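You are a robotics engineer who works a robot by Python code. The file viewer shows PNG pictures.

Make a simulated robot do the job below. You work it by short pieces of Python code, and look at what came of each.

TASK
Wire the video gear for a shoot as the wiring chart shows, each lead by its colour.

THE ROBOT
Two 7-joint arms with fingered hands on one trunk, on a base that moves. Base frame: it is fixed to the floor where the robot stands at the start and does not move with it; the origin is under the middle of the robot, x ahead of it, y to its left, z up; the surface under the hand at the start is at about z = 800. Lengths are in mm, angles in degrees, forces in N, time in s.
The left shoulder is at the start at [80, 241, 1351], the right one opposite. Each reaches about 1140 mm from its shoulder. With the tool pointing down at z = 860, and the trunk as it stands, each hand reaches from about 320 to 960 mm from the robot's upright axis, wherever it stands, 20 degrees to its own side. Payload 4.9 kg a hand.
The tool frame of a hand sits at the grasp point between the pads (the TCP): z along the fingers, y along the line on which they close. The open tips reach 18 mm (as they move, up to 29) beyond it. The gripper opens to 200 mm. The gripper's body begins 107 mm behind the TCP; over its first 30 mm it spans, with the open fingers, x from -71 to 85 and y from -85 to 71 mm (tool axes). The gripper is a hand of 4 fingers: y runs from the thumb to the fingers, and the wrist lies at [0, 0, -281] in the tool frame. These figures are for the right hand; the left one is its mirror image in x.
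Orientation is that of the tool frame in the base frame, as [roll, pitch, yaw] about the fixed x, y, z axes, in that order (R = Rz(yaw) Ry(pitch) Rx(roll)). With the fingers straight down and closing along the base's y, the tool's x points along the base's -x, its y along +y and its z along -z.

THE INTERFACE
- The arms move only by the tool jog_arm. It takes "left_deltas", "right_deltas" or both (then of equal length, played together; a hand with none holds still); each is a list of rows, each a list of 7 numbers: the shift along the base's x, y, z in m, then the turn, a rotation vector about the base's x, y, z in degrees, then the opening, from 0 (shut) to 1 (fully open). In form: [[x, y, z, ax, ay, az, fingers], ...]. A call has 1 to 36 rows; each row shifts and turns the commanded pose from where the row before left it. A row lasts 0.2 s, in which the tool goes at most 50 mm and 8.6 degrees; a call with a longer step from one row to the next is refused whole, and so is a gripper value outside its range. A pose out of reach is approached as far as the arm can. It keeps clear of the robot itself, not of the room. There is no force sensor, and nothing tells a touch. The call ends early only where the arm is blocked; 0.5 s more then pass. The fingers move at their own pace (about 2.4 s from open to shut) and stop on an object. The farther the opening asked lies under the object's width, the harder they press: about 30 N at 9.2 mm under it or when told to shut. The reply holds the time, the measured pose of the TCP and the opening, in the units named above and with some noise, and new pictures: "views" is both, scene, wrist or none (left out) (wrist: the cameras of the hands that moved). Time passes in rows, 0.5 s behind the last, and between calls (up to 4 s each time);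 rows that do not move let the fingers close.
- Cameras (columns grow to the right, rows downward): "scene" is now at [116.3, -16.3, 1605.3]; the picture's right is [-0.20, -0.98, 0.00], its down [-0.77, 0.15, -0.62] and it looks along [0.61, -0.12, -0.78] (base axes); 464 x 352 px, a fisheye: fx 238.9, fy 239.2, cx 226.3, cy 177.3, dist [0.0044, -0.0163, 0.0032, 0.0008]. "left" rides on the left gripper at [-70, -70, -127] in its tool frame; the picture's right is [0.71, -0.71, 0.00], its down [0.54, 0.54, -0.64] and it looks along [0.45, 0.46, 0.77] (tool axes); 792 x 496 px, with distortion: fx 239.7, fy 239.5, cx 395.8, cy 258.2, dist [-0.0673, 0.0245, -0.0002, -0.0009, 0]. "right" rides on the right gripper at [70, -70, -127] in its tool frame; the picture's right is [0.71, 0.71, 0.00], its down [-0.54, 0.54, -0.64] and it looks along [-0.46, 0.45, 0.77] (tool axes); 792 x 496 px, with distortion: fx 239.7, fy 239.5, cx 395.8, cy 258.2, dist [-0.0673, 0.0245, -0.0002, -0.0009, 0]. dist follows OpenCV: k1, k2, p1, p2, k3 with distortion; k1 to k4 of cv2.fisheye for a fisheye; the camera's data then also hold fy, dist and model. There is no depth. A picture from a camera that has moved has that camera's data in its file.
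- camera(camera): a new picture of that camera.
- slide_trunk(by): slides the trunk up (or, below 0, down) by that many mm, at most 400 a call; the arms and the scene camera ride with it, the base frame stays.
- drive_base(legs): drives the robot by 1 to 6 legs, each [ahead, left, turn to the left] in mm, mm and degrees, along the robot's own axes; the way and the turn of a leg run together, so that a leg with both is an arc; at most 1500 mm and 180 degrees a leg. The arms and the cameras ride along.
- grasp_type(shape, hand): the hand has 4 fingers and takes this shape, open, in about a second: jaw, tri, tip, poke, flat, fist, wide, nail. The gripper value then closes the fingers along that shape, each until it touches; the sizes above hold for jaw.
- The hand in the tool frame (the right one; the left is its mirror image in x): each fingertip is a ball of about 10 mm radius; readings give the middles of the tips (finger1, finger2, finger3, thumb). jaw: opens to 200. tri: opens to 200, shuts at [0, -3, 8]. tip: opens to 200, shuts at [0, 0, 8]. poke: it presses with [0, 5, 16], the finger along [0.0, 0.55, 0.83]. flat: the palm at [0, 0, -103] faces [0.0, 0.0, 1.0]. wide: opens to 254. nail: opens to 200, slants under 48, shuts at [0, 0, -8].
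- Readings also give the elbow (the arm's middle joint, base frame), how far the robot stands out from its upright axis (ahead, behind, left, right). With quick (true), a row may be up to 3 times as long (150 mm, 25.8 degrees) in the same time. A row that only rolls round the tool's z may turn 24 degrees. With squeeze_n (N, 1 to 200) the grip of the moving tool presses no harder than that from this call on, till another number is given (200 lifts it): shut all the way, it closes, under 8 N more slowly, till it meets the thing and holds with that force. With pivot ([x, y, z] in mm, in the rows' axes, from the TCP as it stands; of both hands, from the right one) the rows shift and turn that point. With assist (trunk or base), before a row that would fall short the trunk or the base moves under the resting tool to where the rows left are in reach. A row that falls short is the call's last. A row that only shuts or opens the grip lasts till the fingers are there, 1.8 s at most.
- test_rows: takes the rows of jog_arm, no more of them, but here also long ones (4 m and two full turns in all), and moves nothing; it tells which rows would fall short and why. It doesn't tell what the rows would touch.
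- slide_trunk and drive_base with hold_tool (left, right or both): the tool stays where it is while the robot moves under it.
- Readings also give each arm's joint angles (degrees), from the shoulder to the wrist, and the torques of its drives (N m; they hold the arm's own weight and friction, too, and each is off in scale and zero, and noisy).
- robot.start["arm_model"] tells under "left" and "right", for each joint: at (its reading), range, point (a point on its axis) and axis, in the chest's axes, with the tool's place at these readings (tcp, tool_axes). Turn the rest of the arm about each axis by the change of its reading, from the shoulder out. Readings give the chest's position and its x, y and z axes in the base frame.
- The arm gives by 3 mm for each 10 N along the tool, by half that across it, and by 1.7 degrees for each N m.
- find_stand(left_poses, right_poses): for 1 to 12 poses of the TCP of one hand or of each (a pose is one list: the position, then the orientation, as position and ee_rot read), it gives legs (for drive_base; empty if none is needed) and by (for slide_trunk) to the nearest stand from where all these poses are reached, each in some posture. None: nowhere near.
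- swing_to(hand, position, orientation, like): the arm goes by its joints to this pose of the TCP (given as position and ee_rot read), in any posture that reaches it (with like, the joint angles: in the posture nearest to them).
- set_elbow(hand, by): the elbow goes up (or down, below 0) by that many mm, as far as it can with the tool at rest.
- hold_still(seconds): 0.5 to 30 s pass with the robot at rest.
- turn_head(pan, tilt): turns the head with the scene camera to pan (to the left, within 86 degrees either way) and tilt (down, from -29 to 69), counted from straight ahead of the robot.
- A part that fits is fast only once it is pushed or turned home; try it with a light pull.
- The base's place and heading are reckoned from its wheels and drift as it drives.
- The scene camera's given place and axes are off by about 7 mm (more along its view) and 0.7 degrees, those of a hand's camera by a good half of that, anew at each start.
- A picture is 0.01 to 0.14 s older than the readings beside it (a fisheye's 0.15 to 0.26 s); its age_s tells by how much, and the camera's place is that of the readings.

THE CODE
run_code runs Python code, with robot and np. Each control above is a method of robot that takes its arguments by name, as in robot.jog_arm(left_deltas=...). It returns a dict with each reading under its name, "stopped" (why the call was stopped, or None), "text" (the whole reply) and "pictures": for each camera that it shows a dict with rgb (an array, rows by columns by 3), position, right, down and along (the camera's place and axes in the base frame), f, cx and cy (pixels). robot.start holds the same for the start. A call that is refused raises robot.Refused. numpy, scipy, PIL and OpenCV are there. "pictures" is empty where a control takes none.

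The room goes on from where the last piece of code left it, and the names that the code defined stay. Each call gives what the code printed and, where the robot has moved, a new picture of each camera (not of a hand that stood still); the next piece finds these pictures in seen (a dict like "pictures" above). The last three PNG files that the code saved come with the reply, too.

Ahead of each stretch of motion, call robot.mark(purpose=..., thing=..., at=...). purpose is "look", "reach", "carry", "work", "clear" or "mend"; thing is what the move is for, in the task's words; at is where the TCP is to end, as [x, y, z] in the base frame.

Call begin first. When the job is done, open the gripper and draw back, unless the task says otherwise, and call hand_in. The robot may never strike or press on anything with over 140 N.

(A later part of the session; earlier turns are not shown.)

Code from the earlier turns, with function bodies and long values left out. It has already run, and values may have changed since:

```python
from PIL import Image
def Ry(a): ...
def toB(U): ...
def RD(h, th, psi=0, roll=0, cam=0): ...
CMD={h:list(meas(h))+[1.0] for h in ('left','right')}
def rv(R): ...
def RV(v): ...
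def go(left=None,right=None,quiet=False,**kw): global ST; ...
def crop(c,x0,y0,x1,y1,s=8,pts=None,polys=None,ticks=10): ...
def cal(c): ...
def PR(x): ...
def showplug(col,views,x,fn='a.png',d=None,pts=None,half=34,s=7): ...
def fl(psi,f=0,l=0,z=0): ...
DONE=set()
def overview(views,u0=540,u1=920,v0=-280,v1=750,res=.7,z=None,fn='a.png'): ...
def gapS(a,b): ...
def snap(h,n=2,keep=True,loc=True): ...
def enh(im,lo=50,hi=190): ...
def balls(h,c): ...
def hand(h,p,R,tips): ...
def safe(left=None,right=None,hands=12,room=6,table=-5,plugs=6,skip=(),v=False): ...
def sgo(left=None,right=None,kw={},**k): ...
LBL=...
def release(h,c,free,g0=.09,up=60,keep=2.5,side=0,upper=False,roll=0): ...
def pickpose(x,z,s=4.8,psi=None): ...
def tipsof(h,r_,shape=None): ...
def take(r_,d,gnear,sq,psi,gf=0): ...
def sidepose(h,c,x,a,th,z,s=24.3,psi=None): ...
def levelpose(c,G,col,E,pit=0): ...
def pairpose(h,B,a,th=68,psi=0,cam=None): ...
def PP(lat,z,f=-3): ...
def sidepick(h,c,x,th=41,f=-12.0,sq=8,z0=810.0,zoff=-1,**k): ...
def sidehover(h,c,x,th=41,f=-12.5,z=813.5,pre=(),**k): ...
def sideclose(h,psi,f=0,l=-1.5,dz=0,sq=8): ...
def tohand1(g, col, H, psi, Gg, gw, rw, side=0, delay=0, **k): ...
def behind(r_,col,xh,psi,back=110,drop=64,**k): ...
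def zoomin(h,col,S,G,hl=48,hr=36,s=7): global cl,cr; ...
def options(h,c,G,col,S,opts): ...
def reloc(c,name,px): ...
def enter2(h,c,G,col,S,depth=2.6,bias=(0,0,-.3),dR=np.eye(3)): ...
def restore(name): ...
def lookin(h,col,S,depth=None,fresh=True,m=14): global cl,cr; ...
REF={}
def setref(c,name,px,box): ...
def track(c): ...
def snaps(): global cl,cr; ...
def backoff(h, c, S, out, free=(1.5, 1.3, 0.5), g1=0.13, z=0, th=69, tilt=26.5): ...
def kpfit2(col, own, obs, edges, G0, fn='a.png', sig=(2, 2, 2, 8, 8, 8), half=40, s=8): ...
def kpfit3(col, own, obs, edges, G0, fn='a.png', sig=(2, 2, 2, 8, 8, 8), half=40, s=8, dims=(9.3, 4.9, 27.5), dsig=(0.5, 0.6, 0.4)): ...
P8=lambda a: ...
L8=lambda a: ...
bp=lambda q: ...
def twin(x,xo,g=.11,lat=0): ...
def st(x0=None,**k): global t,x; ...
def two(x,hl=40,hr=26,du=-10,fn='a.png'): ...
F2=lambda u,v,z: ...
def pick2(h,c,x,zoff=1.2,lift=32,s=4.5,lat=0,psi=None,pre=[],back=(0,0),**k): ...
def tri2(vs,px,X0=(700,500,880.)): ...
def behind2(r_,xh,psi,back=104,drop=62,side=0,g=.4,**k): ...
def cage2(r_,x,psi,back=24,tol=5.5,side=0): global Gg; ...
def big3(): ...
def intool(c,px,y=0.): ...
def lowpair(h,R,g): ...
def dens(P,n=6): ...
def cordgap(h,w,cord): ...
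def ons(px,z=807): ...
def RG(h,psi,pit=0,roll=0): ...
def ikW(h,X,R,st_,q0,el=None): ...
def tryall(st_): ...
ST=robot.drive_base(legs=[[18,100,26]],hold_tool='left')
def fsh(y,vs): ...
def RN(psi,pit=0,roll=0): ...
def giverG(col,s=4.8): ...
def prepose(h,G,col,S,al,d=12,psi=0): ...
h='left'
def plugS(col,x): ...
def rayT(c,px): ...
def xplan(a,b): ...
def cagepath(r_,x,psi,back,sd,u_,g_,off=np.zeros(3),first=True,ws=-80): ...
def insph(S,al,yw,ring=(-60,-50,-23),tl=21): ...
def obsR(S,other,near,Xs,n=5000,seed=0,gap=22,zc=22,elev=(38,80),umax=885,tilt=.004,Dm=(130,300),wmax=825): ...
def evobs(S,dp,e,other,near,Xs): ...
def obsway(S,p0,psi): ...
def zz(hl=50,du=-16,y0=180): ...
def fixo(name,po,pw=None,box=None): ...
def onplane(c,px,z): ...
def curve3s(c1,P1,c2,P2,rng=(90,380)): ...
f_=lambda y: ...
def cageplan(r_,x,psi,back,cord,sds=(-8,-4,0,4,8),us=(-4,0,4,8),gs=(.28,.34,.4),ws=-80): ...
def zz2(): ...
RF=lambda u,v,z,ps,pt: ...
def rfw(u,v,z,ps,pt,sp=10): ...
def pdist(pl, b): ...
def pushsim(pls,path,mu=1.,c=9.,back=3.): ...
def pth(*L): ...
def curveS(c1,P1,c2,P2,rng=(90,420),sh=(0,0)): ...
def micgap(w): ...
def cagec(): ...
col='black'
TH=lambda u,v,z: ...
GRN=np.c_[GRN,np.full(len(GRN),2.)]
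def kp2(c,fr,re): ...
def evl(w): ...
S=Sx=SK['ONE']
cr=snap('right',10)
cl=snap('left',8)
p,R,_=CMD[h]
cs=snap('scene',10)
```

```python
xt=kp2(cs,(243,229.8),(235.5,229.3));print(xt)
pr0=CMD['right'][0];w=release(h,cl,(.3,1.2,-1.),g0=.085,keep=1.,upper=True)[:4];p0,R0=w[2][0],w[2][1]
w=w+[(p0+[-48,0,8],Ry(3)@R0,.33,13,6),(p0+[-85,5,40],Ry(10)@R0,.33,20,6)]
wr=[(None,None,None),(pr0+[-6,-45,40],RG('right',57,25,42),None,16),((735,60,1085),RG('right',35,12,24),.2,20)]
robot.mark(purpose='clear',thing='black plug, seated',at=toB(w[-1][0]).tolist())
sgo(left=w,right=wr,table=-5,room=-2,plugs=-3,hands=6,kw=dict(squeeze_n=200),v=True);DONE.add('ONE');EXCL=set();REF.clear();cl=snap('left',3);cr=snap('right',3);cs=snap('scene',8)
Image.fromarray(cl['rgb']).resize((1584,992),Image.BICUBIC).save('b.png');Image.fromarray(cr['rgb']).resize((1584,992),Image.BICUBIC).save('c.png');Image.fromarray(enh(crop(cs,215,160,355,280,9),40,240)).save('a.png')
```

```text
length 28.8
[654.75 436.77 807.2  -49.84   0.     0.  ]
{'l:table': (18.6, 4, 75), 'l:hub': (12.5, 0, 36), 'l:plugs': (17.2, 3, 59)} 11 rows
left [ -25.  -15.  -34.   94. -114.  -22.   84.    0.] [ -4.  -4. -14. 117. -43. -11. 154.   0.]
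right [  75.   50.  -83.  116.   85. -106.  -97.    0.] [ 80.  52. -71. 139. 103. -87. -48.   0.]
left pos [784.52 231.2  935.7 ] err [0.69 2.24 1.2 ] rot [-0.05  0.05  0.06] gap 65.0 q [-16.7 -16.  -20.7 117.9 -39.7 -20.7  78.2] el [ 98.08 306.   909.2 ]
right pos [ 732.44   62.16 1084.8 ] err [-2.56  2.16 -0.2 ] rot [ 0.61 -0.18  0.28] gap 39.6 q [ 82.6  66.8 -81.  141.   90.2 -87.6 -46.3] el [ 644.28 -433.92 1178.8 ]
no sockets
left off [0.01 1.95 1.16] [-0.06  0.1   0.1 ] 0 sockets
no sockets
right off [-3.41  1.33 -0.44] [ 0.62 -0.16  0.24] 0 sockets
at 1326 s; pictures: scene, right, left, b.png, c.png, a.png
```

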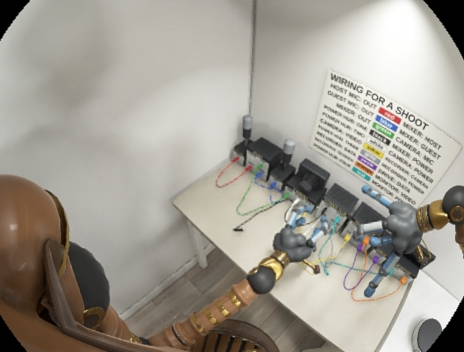

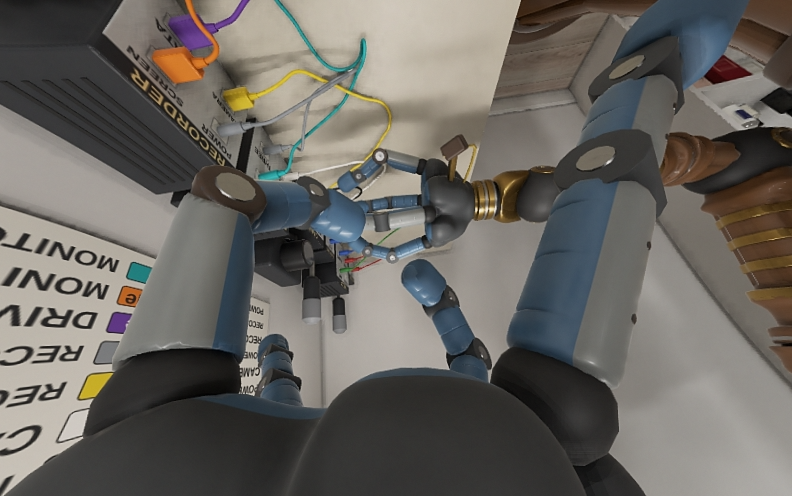

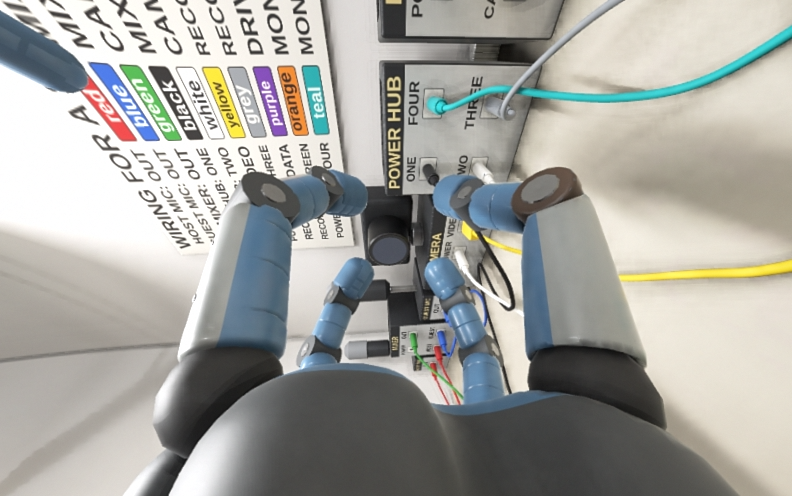

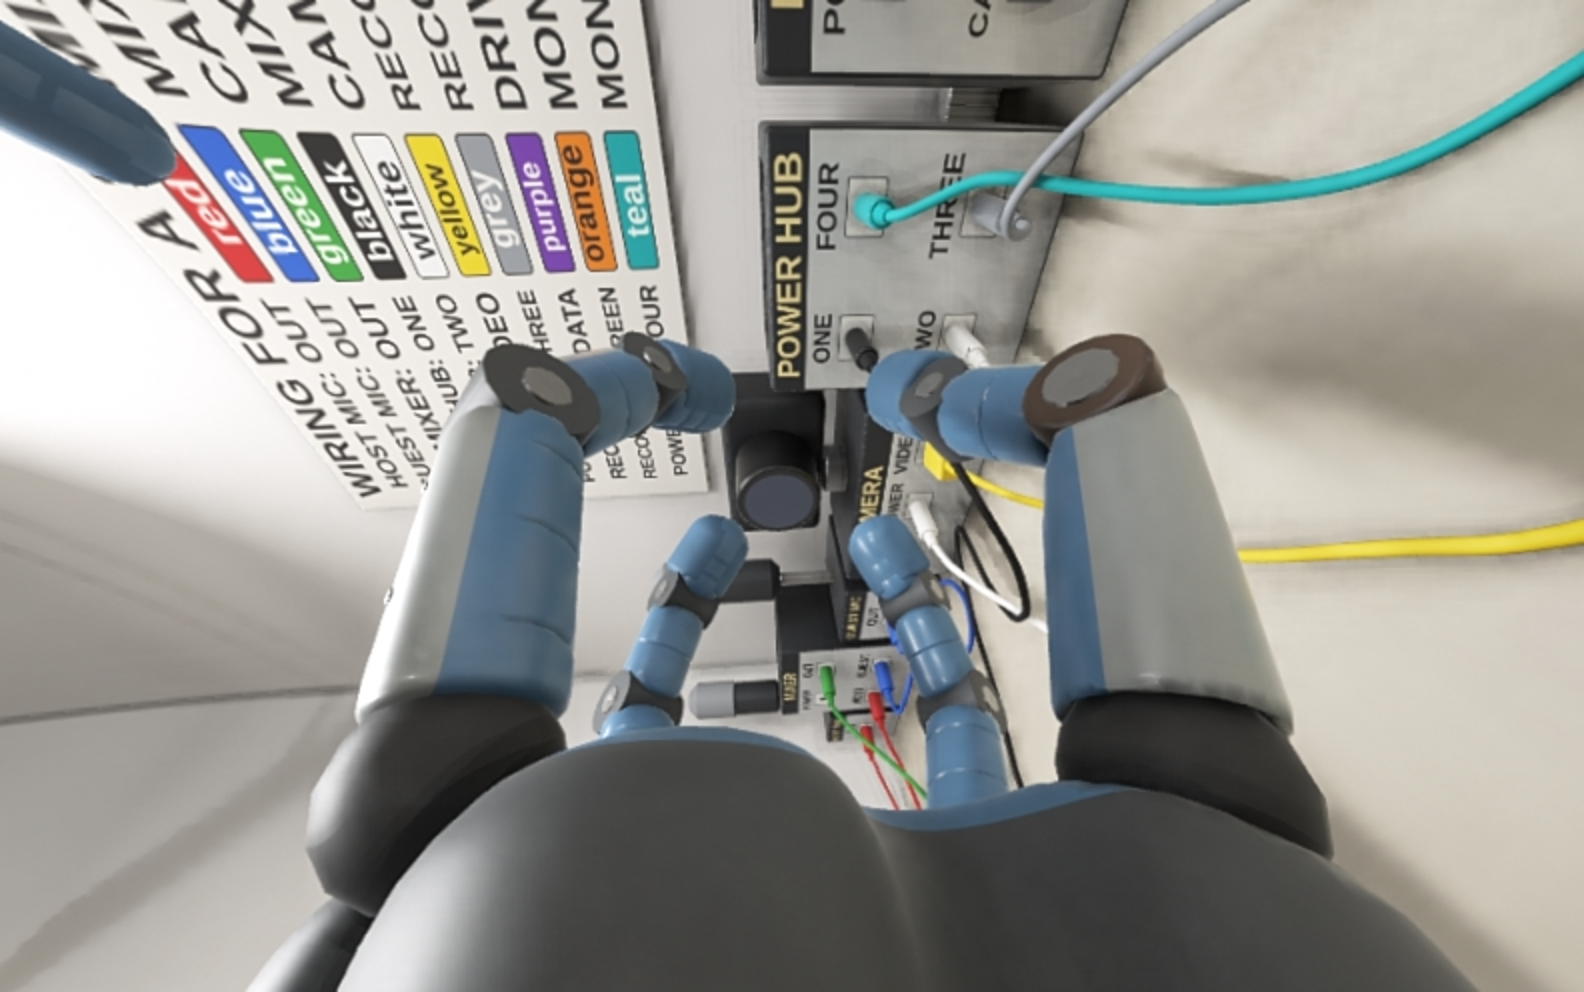

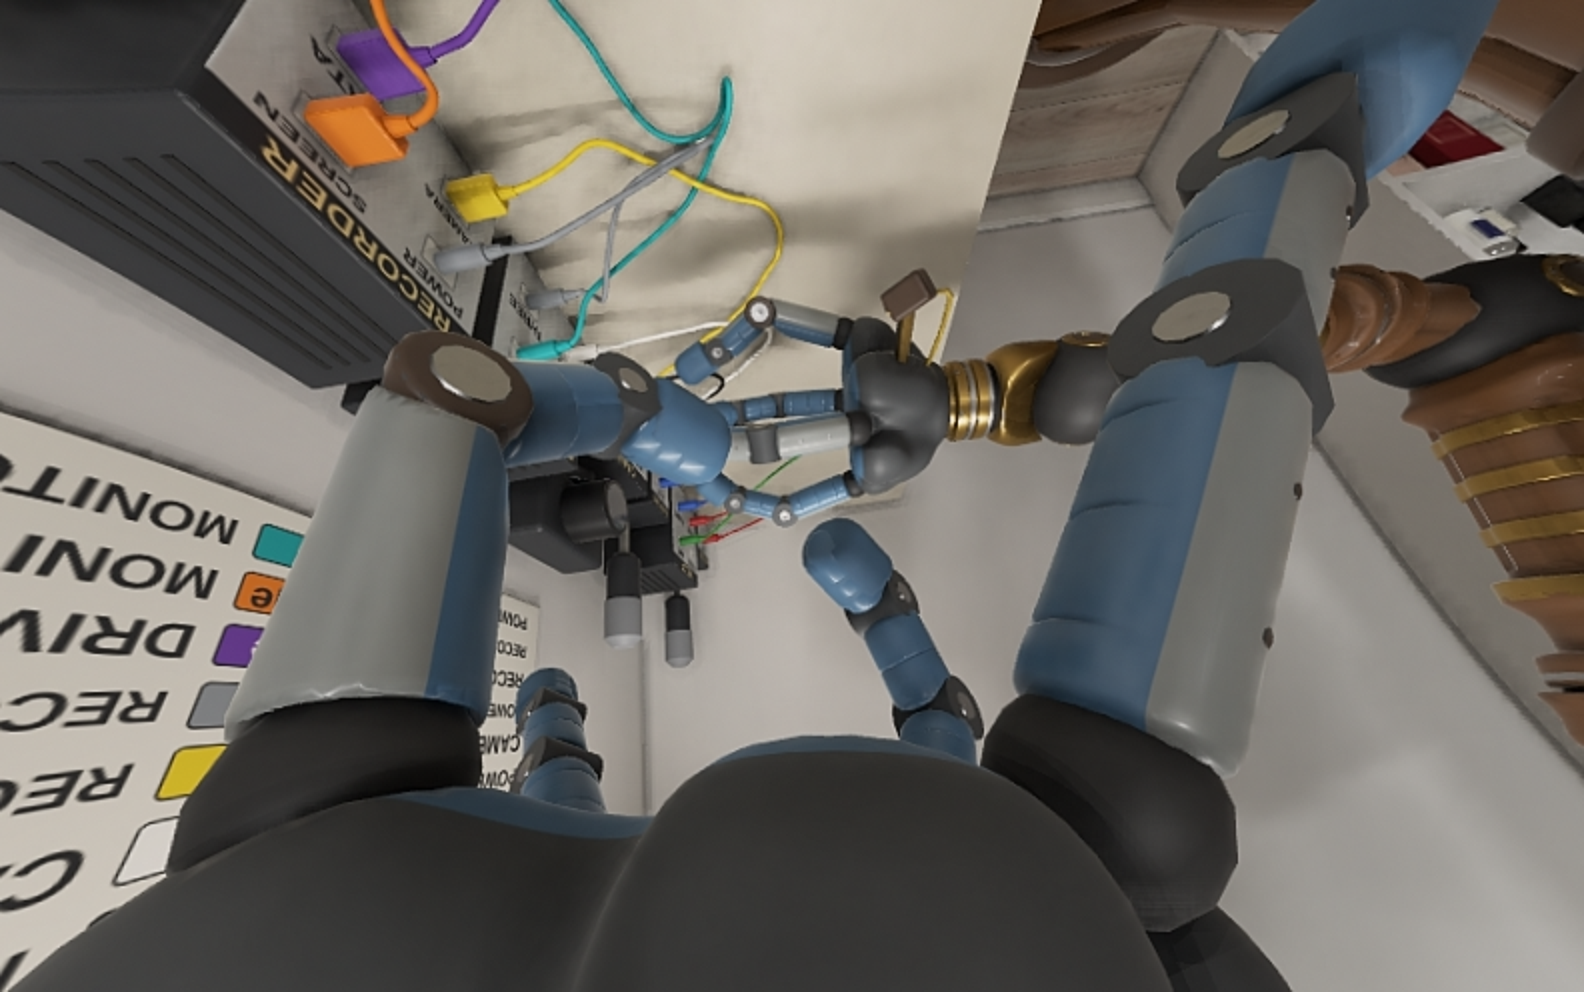

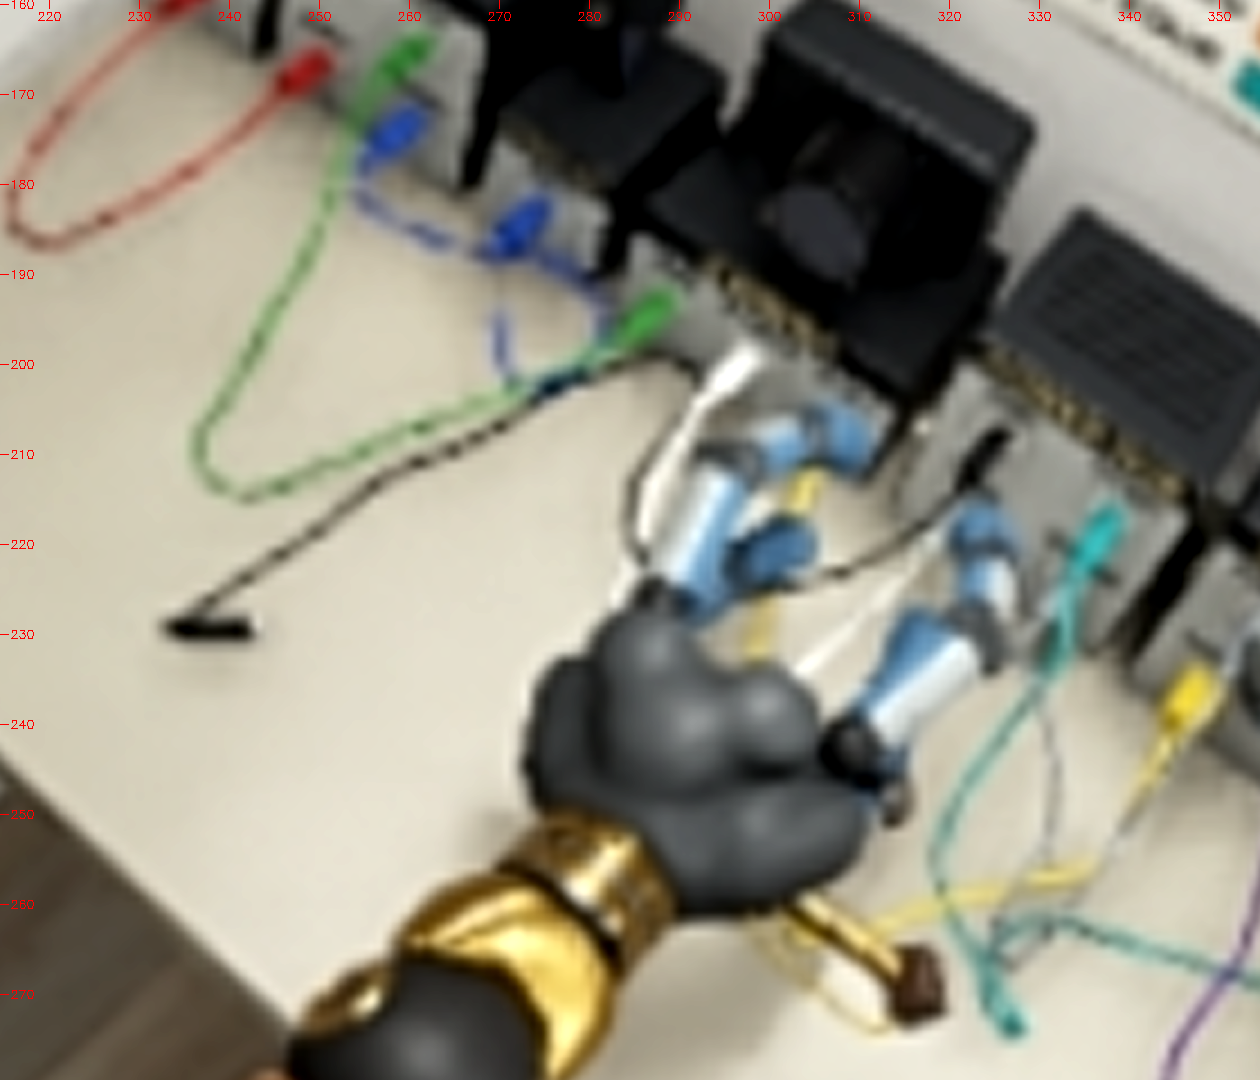

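```python
xt=kp2(cs,(243,229.6),(235.7,229.2));ph,Rh=pickpose(xt,852,6.,-50);print(ph)
wl=[((715,245,975),RD('left',77,3,0,90),.32,24,6),((620,370,985),RD('left',77,5,0,90),.3,34,6),((560,615,985),RD('left',77,6,0,90),.3,34,6)]
for k in range(2,12):
    wr=[(None,None,None)]*k+[((735,170,1085),RG('right',8,3,8),.16,26,8),((715,300,1035),RN(-28),.13,28,8),(ph+[12,-25,70],RN(-47),.11,26,8),(ph+[2.5,-1,1],Rh,.11,16,8)]
    try: safe(left=wl,right=wr,hands=15,v=True);break
    except RuntimeError as e: print(k,e)
```

```text
length 28.0
[661.25 430.65 852.  ]
{} 25 rows
left [-39. -37. -20. 121. -35. -67. -11.   0.] [ 31. -17.   9. 144.  66. -25.  73.   0.]
right [  11.   66.  -96.   95.   68. -111.  -46.    0.] [ 82.  68. -74. 140.  90. -86.  71.   0.]
at 1326 s; pictures: scene
```

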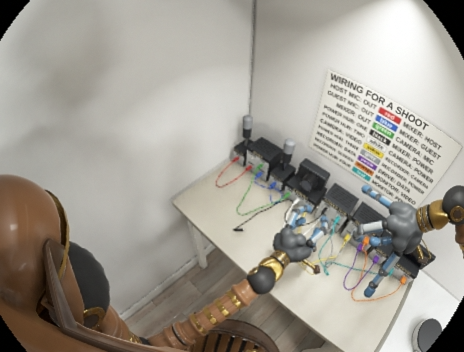

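```python
robot.mark(purpose='reach',thing='second black plug',at=toB(ph).tolist())
go(left=wl,right=wr);cr=snap('right',8);cl=snap('left',4);print(balls('right',cr).round())
Image.fromarray(cr['rgb']).resize((1584,992),Image.BICUBIC).save('b.png');Image.fromarray(enh(crop(cal(cr),345,155,455,250,11,ticks=5),0,200)).save('a.png');Image.fromarray(cl['rgb']).resize((1584,992),Image.BICUBIC).save('c.png')
```

```text
left pos [561.21 613.48 981.2 ] err [ 1.21 -1.52 -3.8 ] rot [-0.12 -0.1   0.18] gap 59.1 q [-54.1 -57.7  48.5 134.8  25.6 -12.   59.1] el [-123.85  530.38 1086.5 ]
right pos [661.07 430.26 853.9 ] err [-2.67  0.6   0.9 ] rot [-0.04 -0.42  0.3 ] gap 21.2 q [ 11.5  67.7 -96.2  96.4  66.6 -86.8  71.8] el [ 776.72   32.37 1173.8 ]
no sockets
right off [-2.76 -0.25 -0.17] [ 0.   -0.44  0.29] 0 sockets
left off [ 0.91 -2.23 -3.24] [-0.18 -0.13  0.08] 1 sockets
[[567. 541. 865.]
 [676. 442. 861.]
 [755. 318. 866.]
 [646. 416. 861.]]
at 1332 s; pictures: scene, right, left, b.png, a.png, c.png
```

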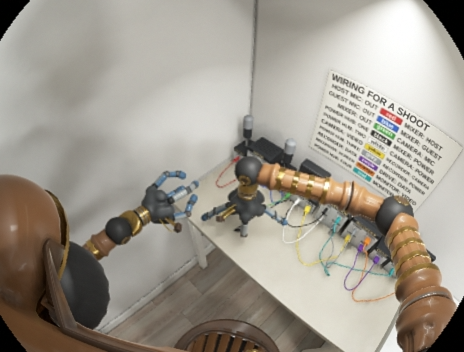

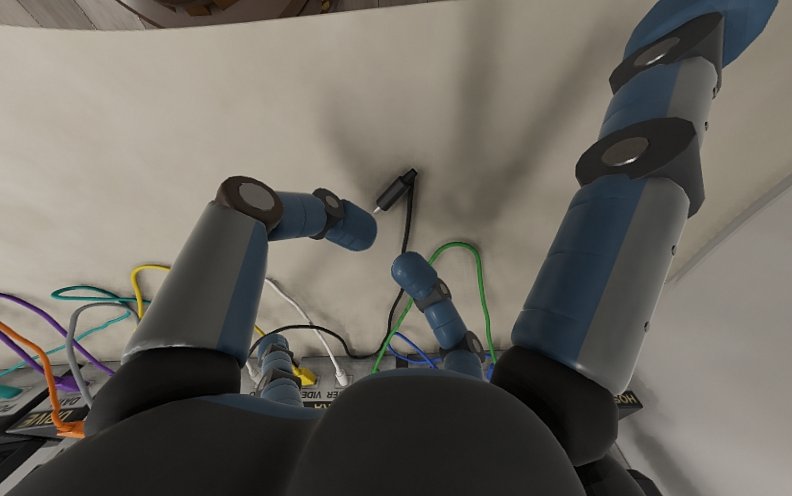

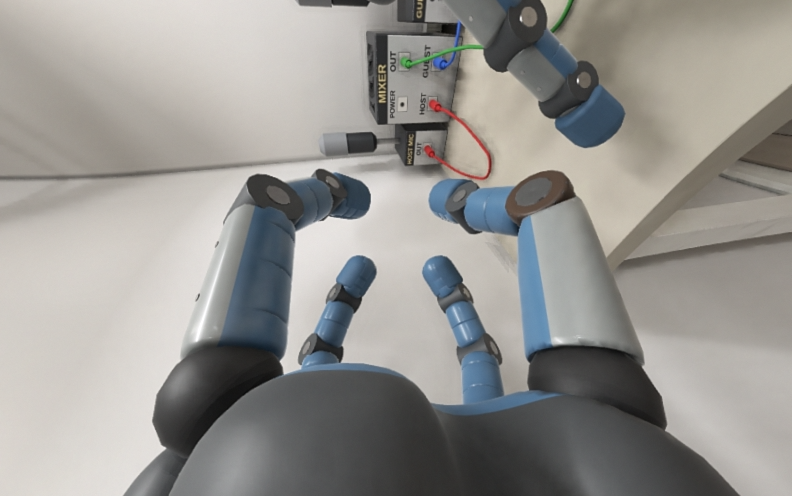

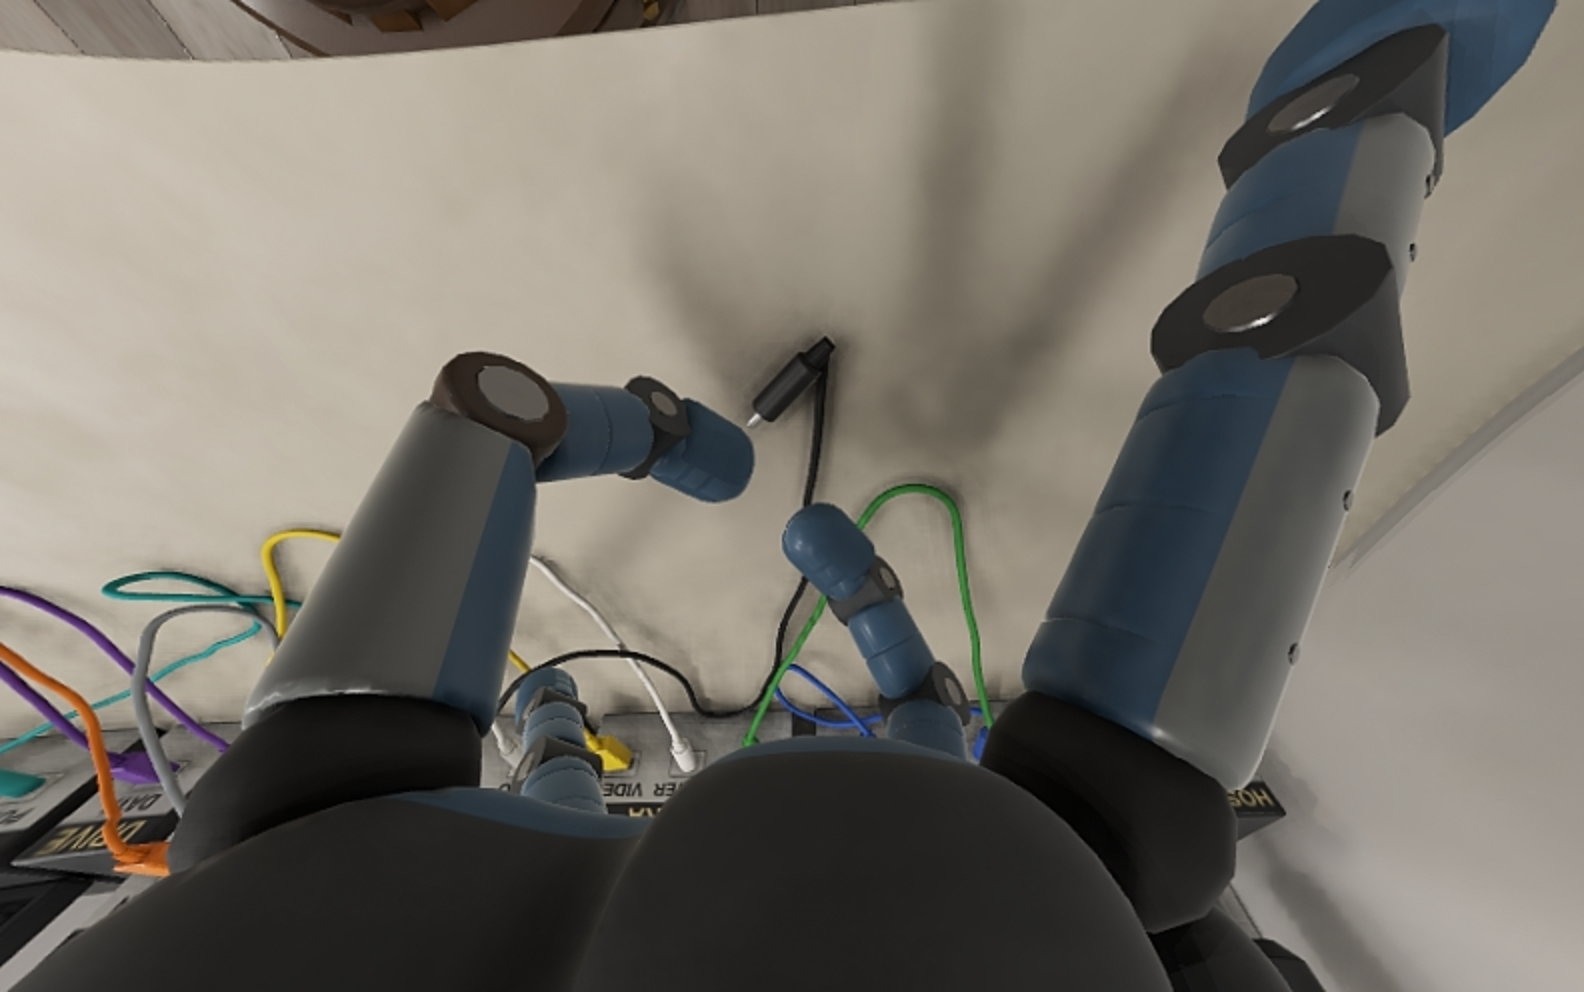

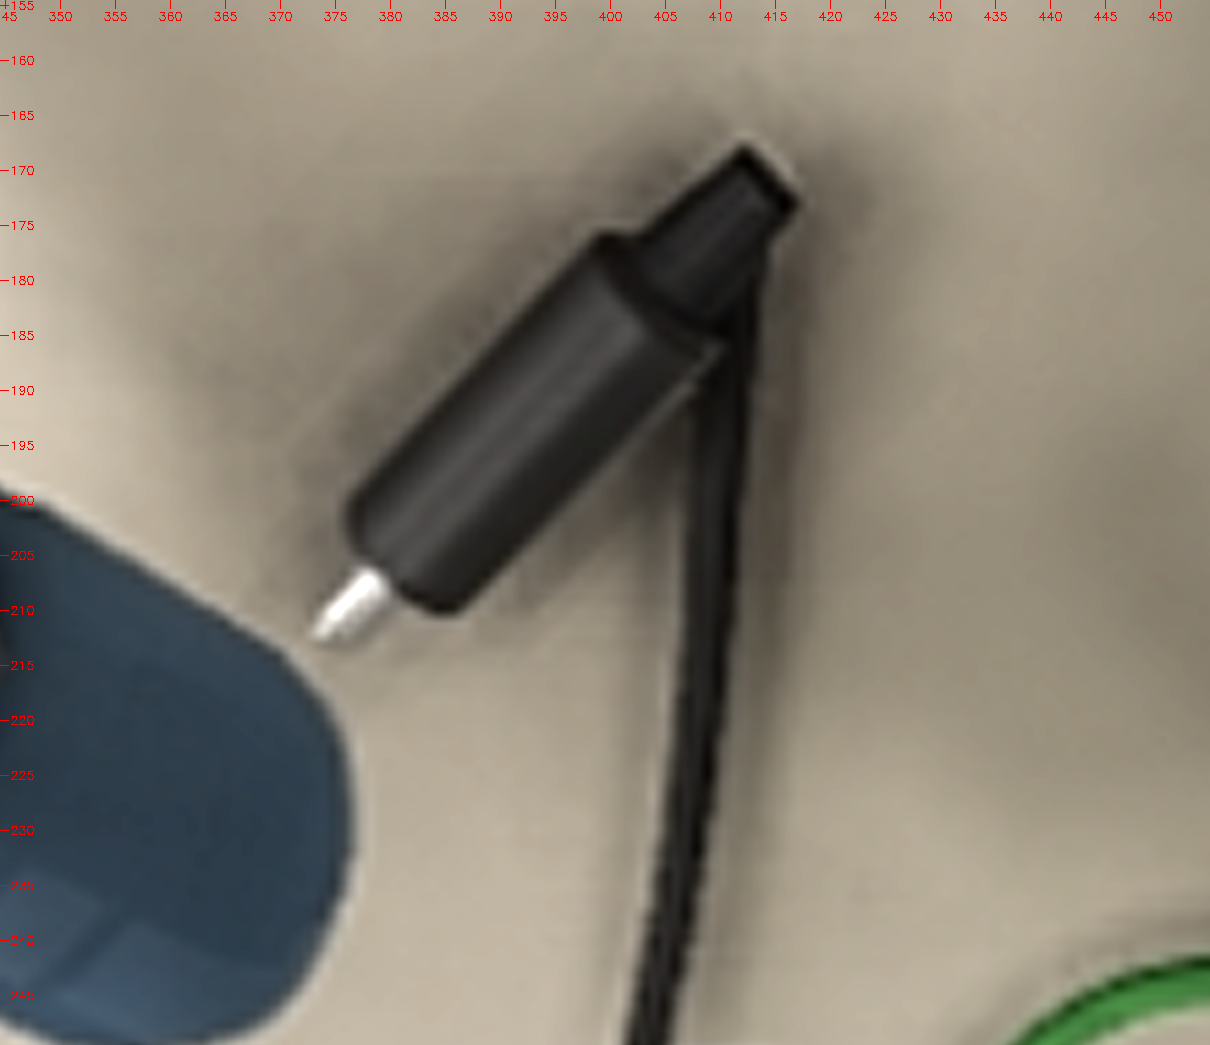

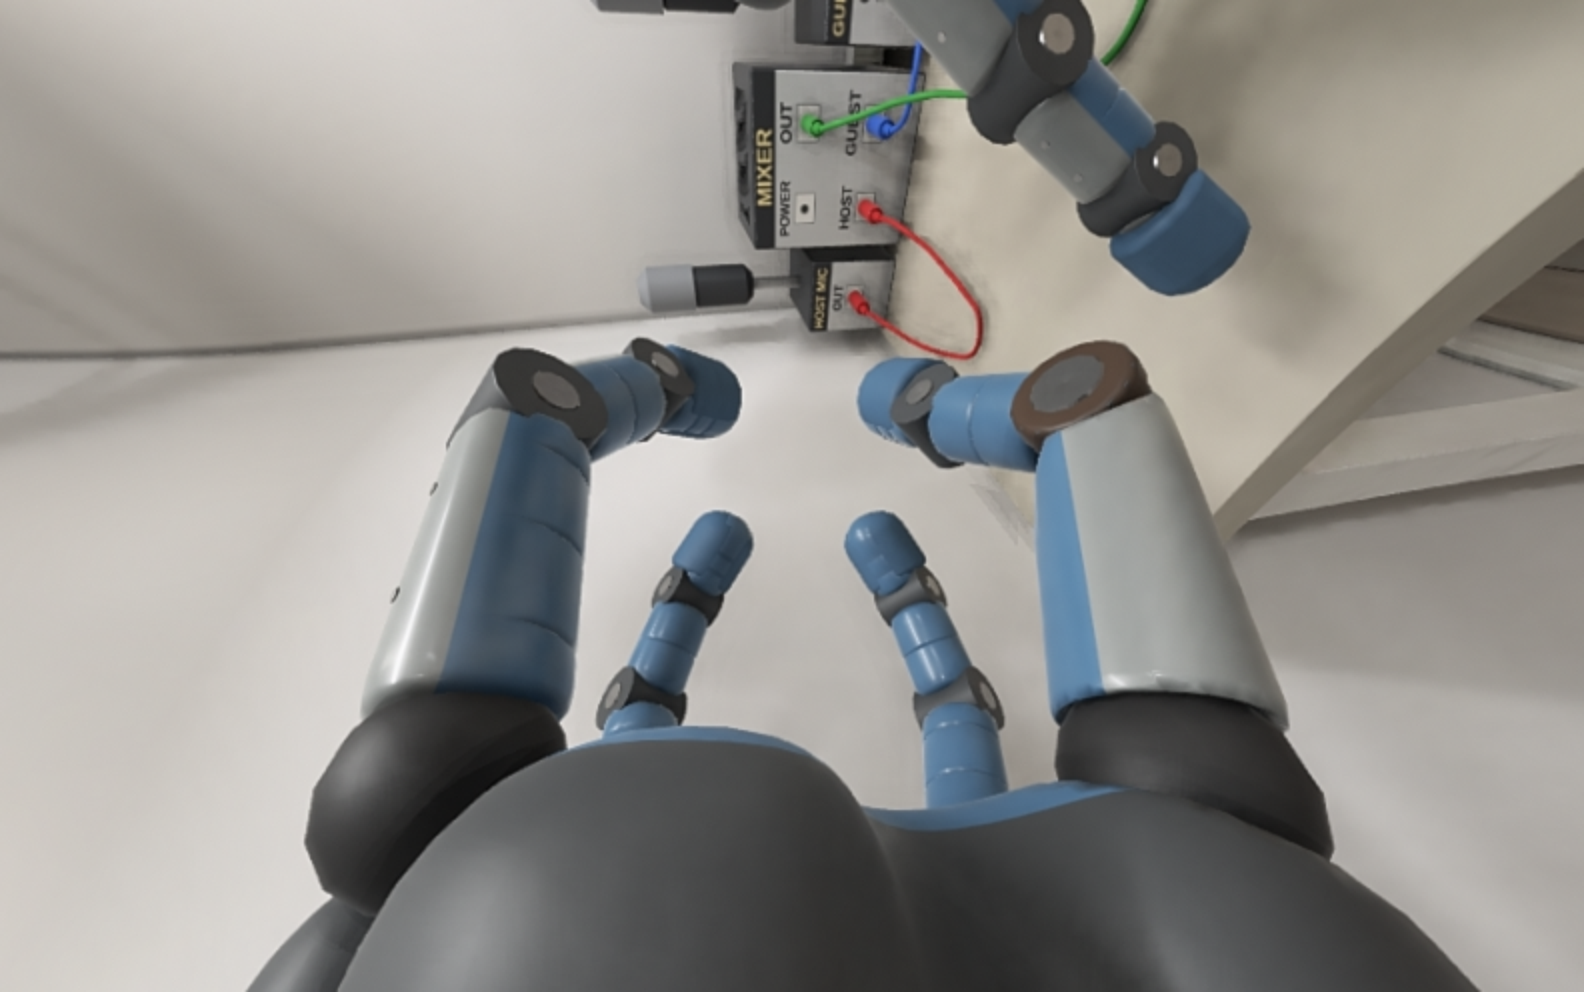

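```python
xt=kp2(cr,(380.6,205.5),(404.8,180.8));print(xt);showplug(col,[cr],xt,fn='c.png')
BK=np.array([[*onplane(cr,px,803.7),803.7] for px in ((410.5,190),(409,210),(407,230),(403,250),(401,290),(391,320),(387,345),(372,355),(353,355),(345,342))]);print(BK.round());print(((BK-xt[:3])@PR(xt))[:4].round(1))
for ps in (xt[3],xt[3]-6):
    pk,Rk=pickpose(xt,801.7,6.,ps);A_=hand('right',pk,Rk,tipsof('right',21));print(ps,gapS(A_,np.c_[dens(BK[:4])[:,:3],np.full(len(dens(BK[:4])),2.)]),gapS(A_,GRN),A_[[0,18,36,54],:3].round().tolist())
print('white',[onplane(cr,px,z_).round().tolist() for px,z_ in (((267,279),804),((290,298),804),((312,323),812),((328,345),825))])
print('yellow',[onplane(cr,px,z_).round().tolist() for px,z_ in (((256,327),815),((264,335),820),((168,268),804))])
overview([cr],u0=600,u1=920,v0=180,v1=620,res=.35,fn='b.png');
```

```text
length 27.9
[645.85 435.46 807.2  -47.12   0.     0.  ]
[[646. 450. 804.]
 [663. 448. 804.]
 [683. 445. 804.]
 [705. 440. 804.]
 [761. 435. 804.]
 [815. 419. 804.]
 [875. 407. 804.]
 [903. 382. 804.]
 [901. 353. 804.]
 [863. 349. 804.]]
[[-10.6   9.5  -3.5]
 [  2.8  21.   -3.5]
 [ 18.1  33.7  -3.5]
 [ 36.8  46.6  -3.5]]
-47.11937544100716 (np.float64(-5.2), 18, 7) (np.float64(17.9), 25, 29) [[553.0, 536.0, 813.0], [667.0, 444.0, 810.0], [750.0, 323.0, 813.0], [636.0, 415.0, 810.0]]
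-53.11937544100716 (np.float64(-4.7), 19, 9) (np.float64(17.9), 25, 28) [[564.0, 546.0, 813.0], [668.0, 442.0, 810.0], [738.0, 314.0, 813.0], [634.0, 417.0, 810.0]]
white [[732.0, 294.0], [764.0, 308.0], [803.0, 323.0], [833.0, 338.0]]
yellow [[803.0, 252.0], [813.0, 260.0], [709.0, 195.0]]
at 1332 s; pictures: c.png, b.png
```

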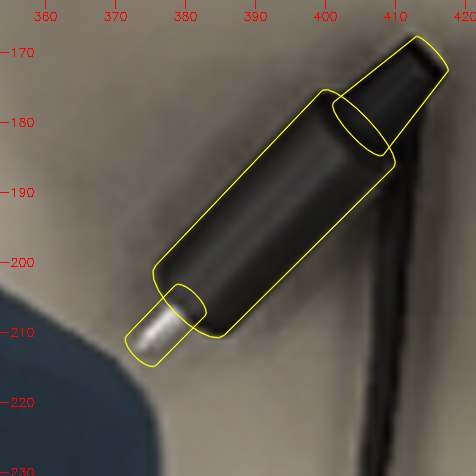

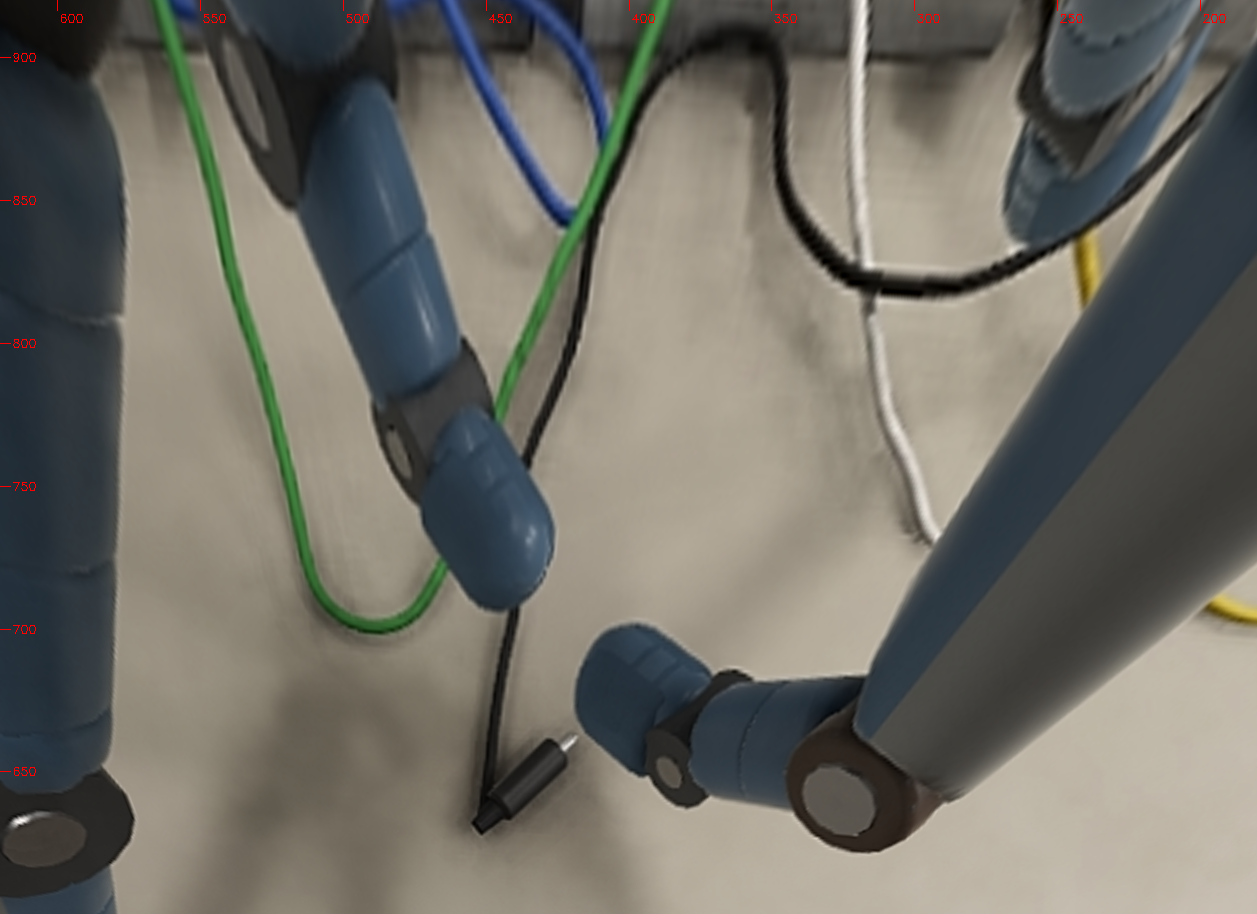

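```python
ps=-44.;pk,Rk=pickpose(xt,801.7,6.,ps);off=cr['off'].copy();off[2]=1.1
pk=pk-off;Rk=RV(-rv(cr['tcp'][1]@cr['cmd'][1].T))@Rk;pf=pk+fl(xt[3],8,-3)
robot.mark(purpose='reach',thing='second black plug',at=toB(pk).tolist())
sgo(right=[(pf+[0,0,14],Rk,None,16),(pf+[0,0,.7],Rk,None,5),(pk+fl(xt[3],0,-1.)+[0,0,.2],Rk,None,3)],kw=dict(quiet=True))
cr=snap('right',4);print(balls('right',cr).round(1),((balls('right',cr)[[1,3]]-xt[:3])@PR(xt)).round(1))
showplug(col,[cr],xt,fn='a.png',half=50,s=8);Image.fromarray(cr['rgb']).resize((1584,992),Image.BICUBIC).save('b.png')
```

```text
{'r:table': (-2.9, 8, 18)} 9 rows
no sockets
right off [-2.21 -1.36  0.24] [ 0.01 -0.46 -0.04] 0 sockets
[[547.  530.1 814.2]
 [666.5 441.5 809. ]
 [755.4 325.4 813.7]
 [637.1 413.4 809.3]] [[  9.6  19.3   1.8]
 [ 10.2 -21.4   2.1]]
at 1334 s; pictures: scene, right, a.png, b.png
```

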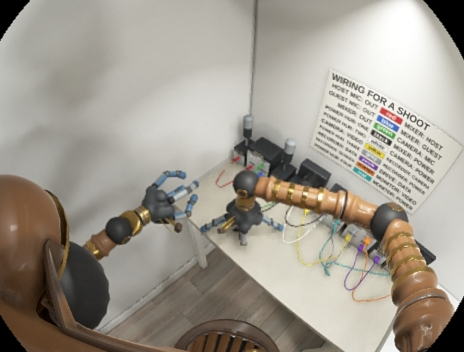

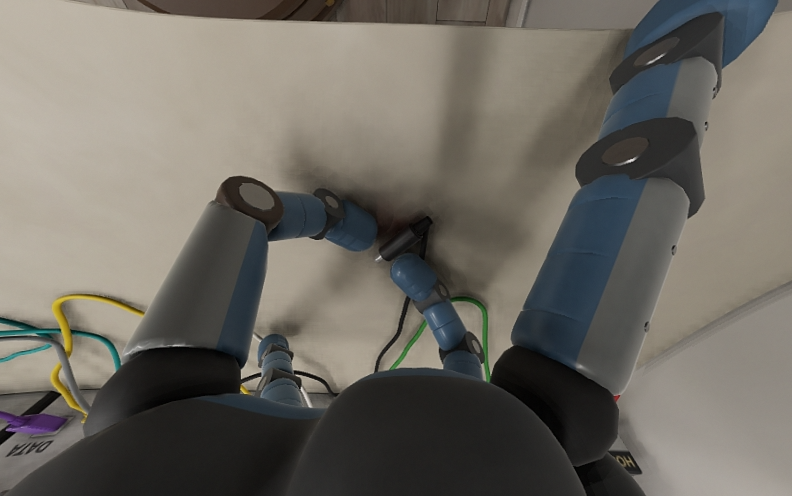

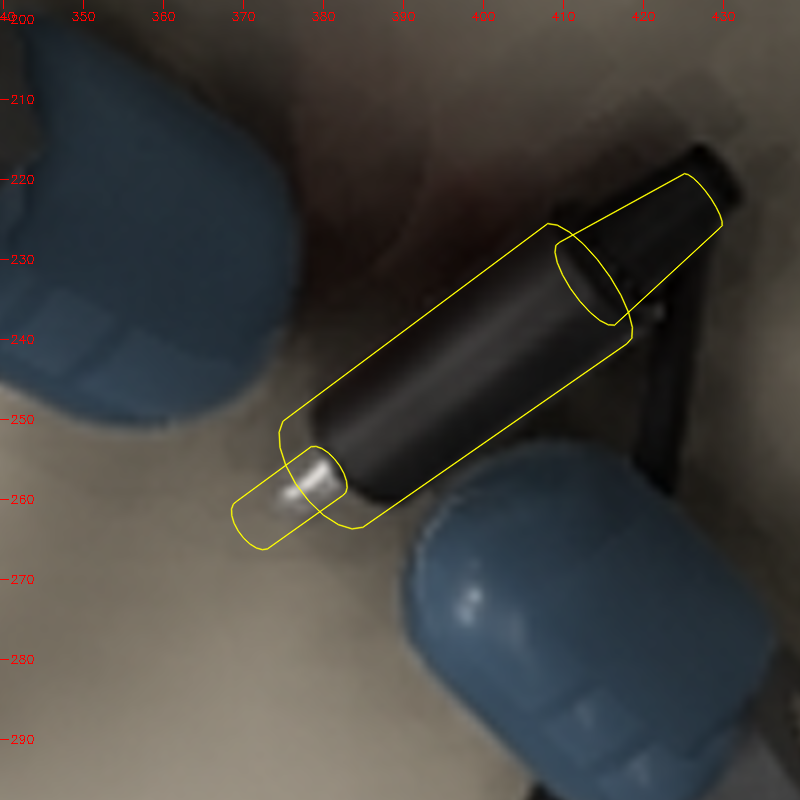

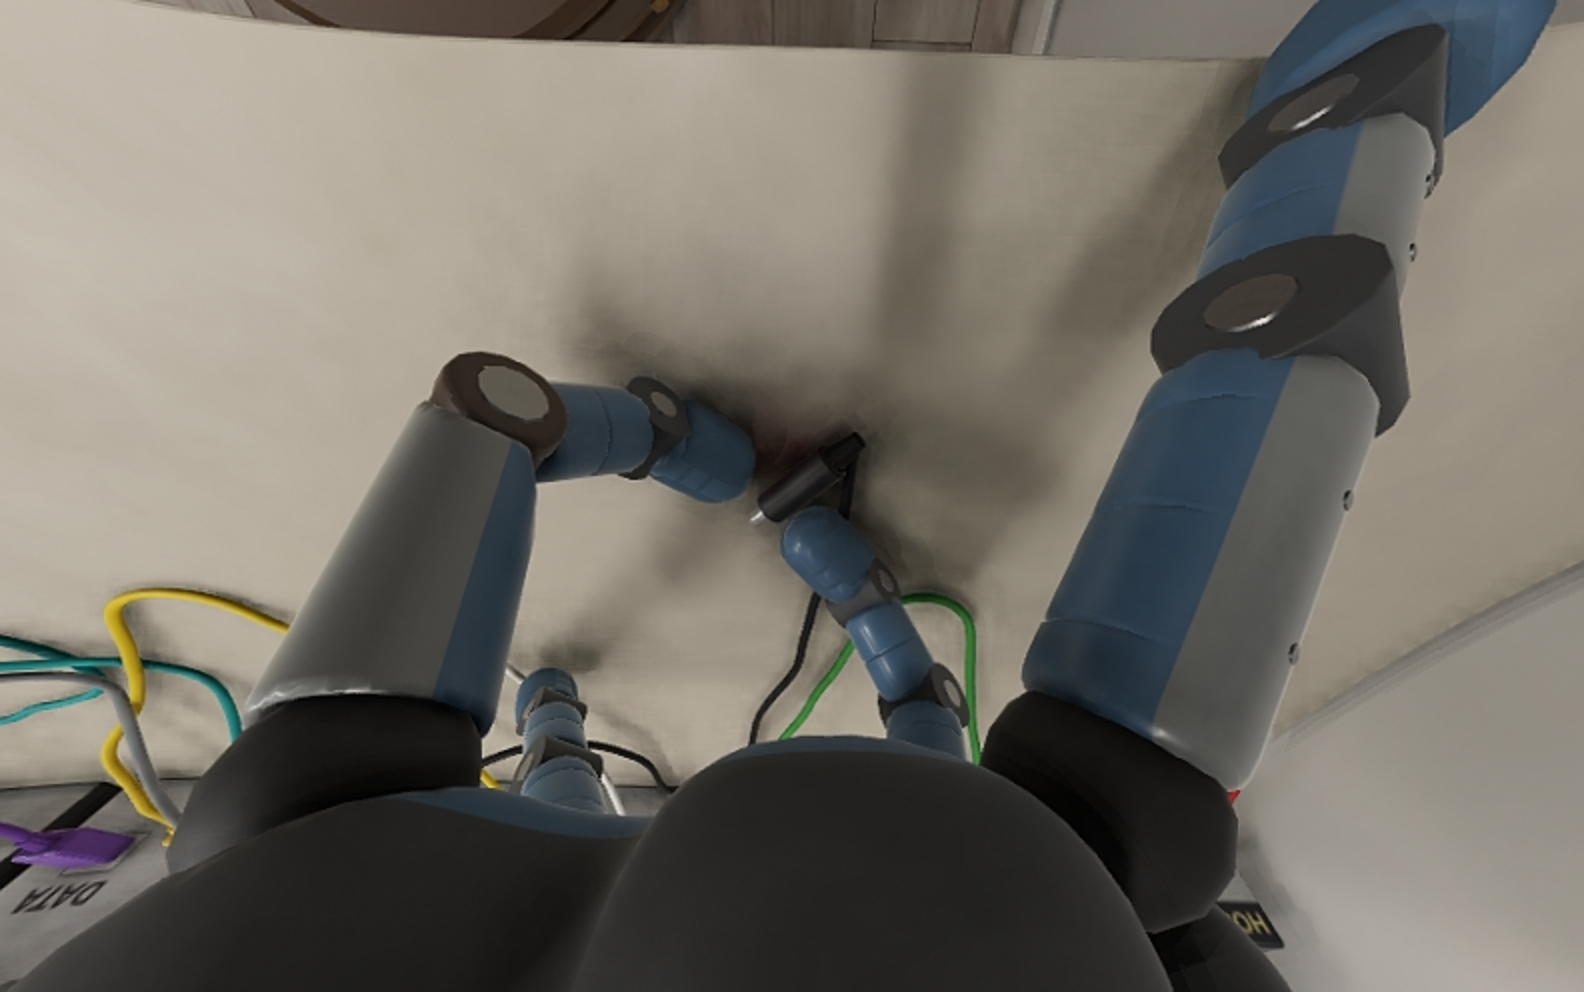

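```python
xt=kp2(cr,(383.2,254.9),(416.6,229));print(xt);B_=(balls('right',cr)[[1,3]]-xt[:3])@PR(xt);print(B_.round(1))
p,R,_=CMD['right'];dl=-B_[:,1].mean()-.3;db=B_[:,0].mean()-7.3
go(right=[(p+fl(xt[3],0,dl*.3)+[0,0,.4],R,.068,3),(p+fl(xt[3],-db,dl)+[0,0,.4],R,.068,3)],quiet=True)
cr=snap('right',4);print(ST['right_finger_gap'],((balls('right',cr)[[1,3]]-xt[:3])@PR(xt)).round(1))
showplug(col,[cr],xt,fn='a.png',half=50,s=8);
```

```text
length 28.9
[643.76 437.44 807.2  -45.03   0.     0.  ]
[[ 13.2  19.    1.8]
 [ 12.3 -21.7   2.1]]
no sockets
right off [-2.04 -0.29  3.03] [-0.09 -0.52  0.08] 0 sockets
12.4 [[  5.6  12.    7. ]
 [  5.1 -12.6   7.2]]
at 1336 s; pictures: scene, right, a.png
```

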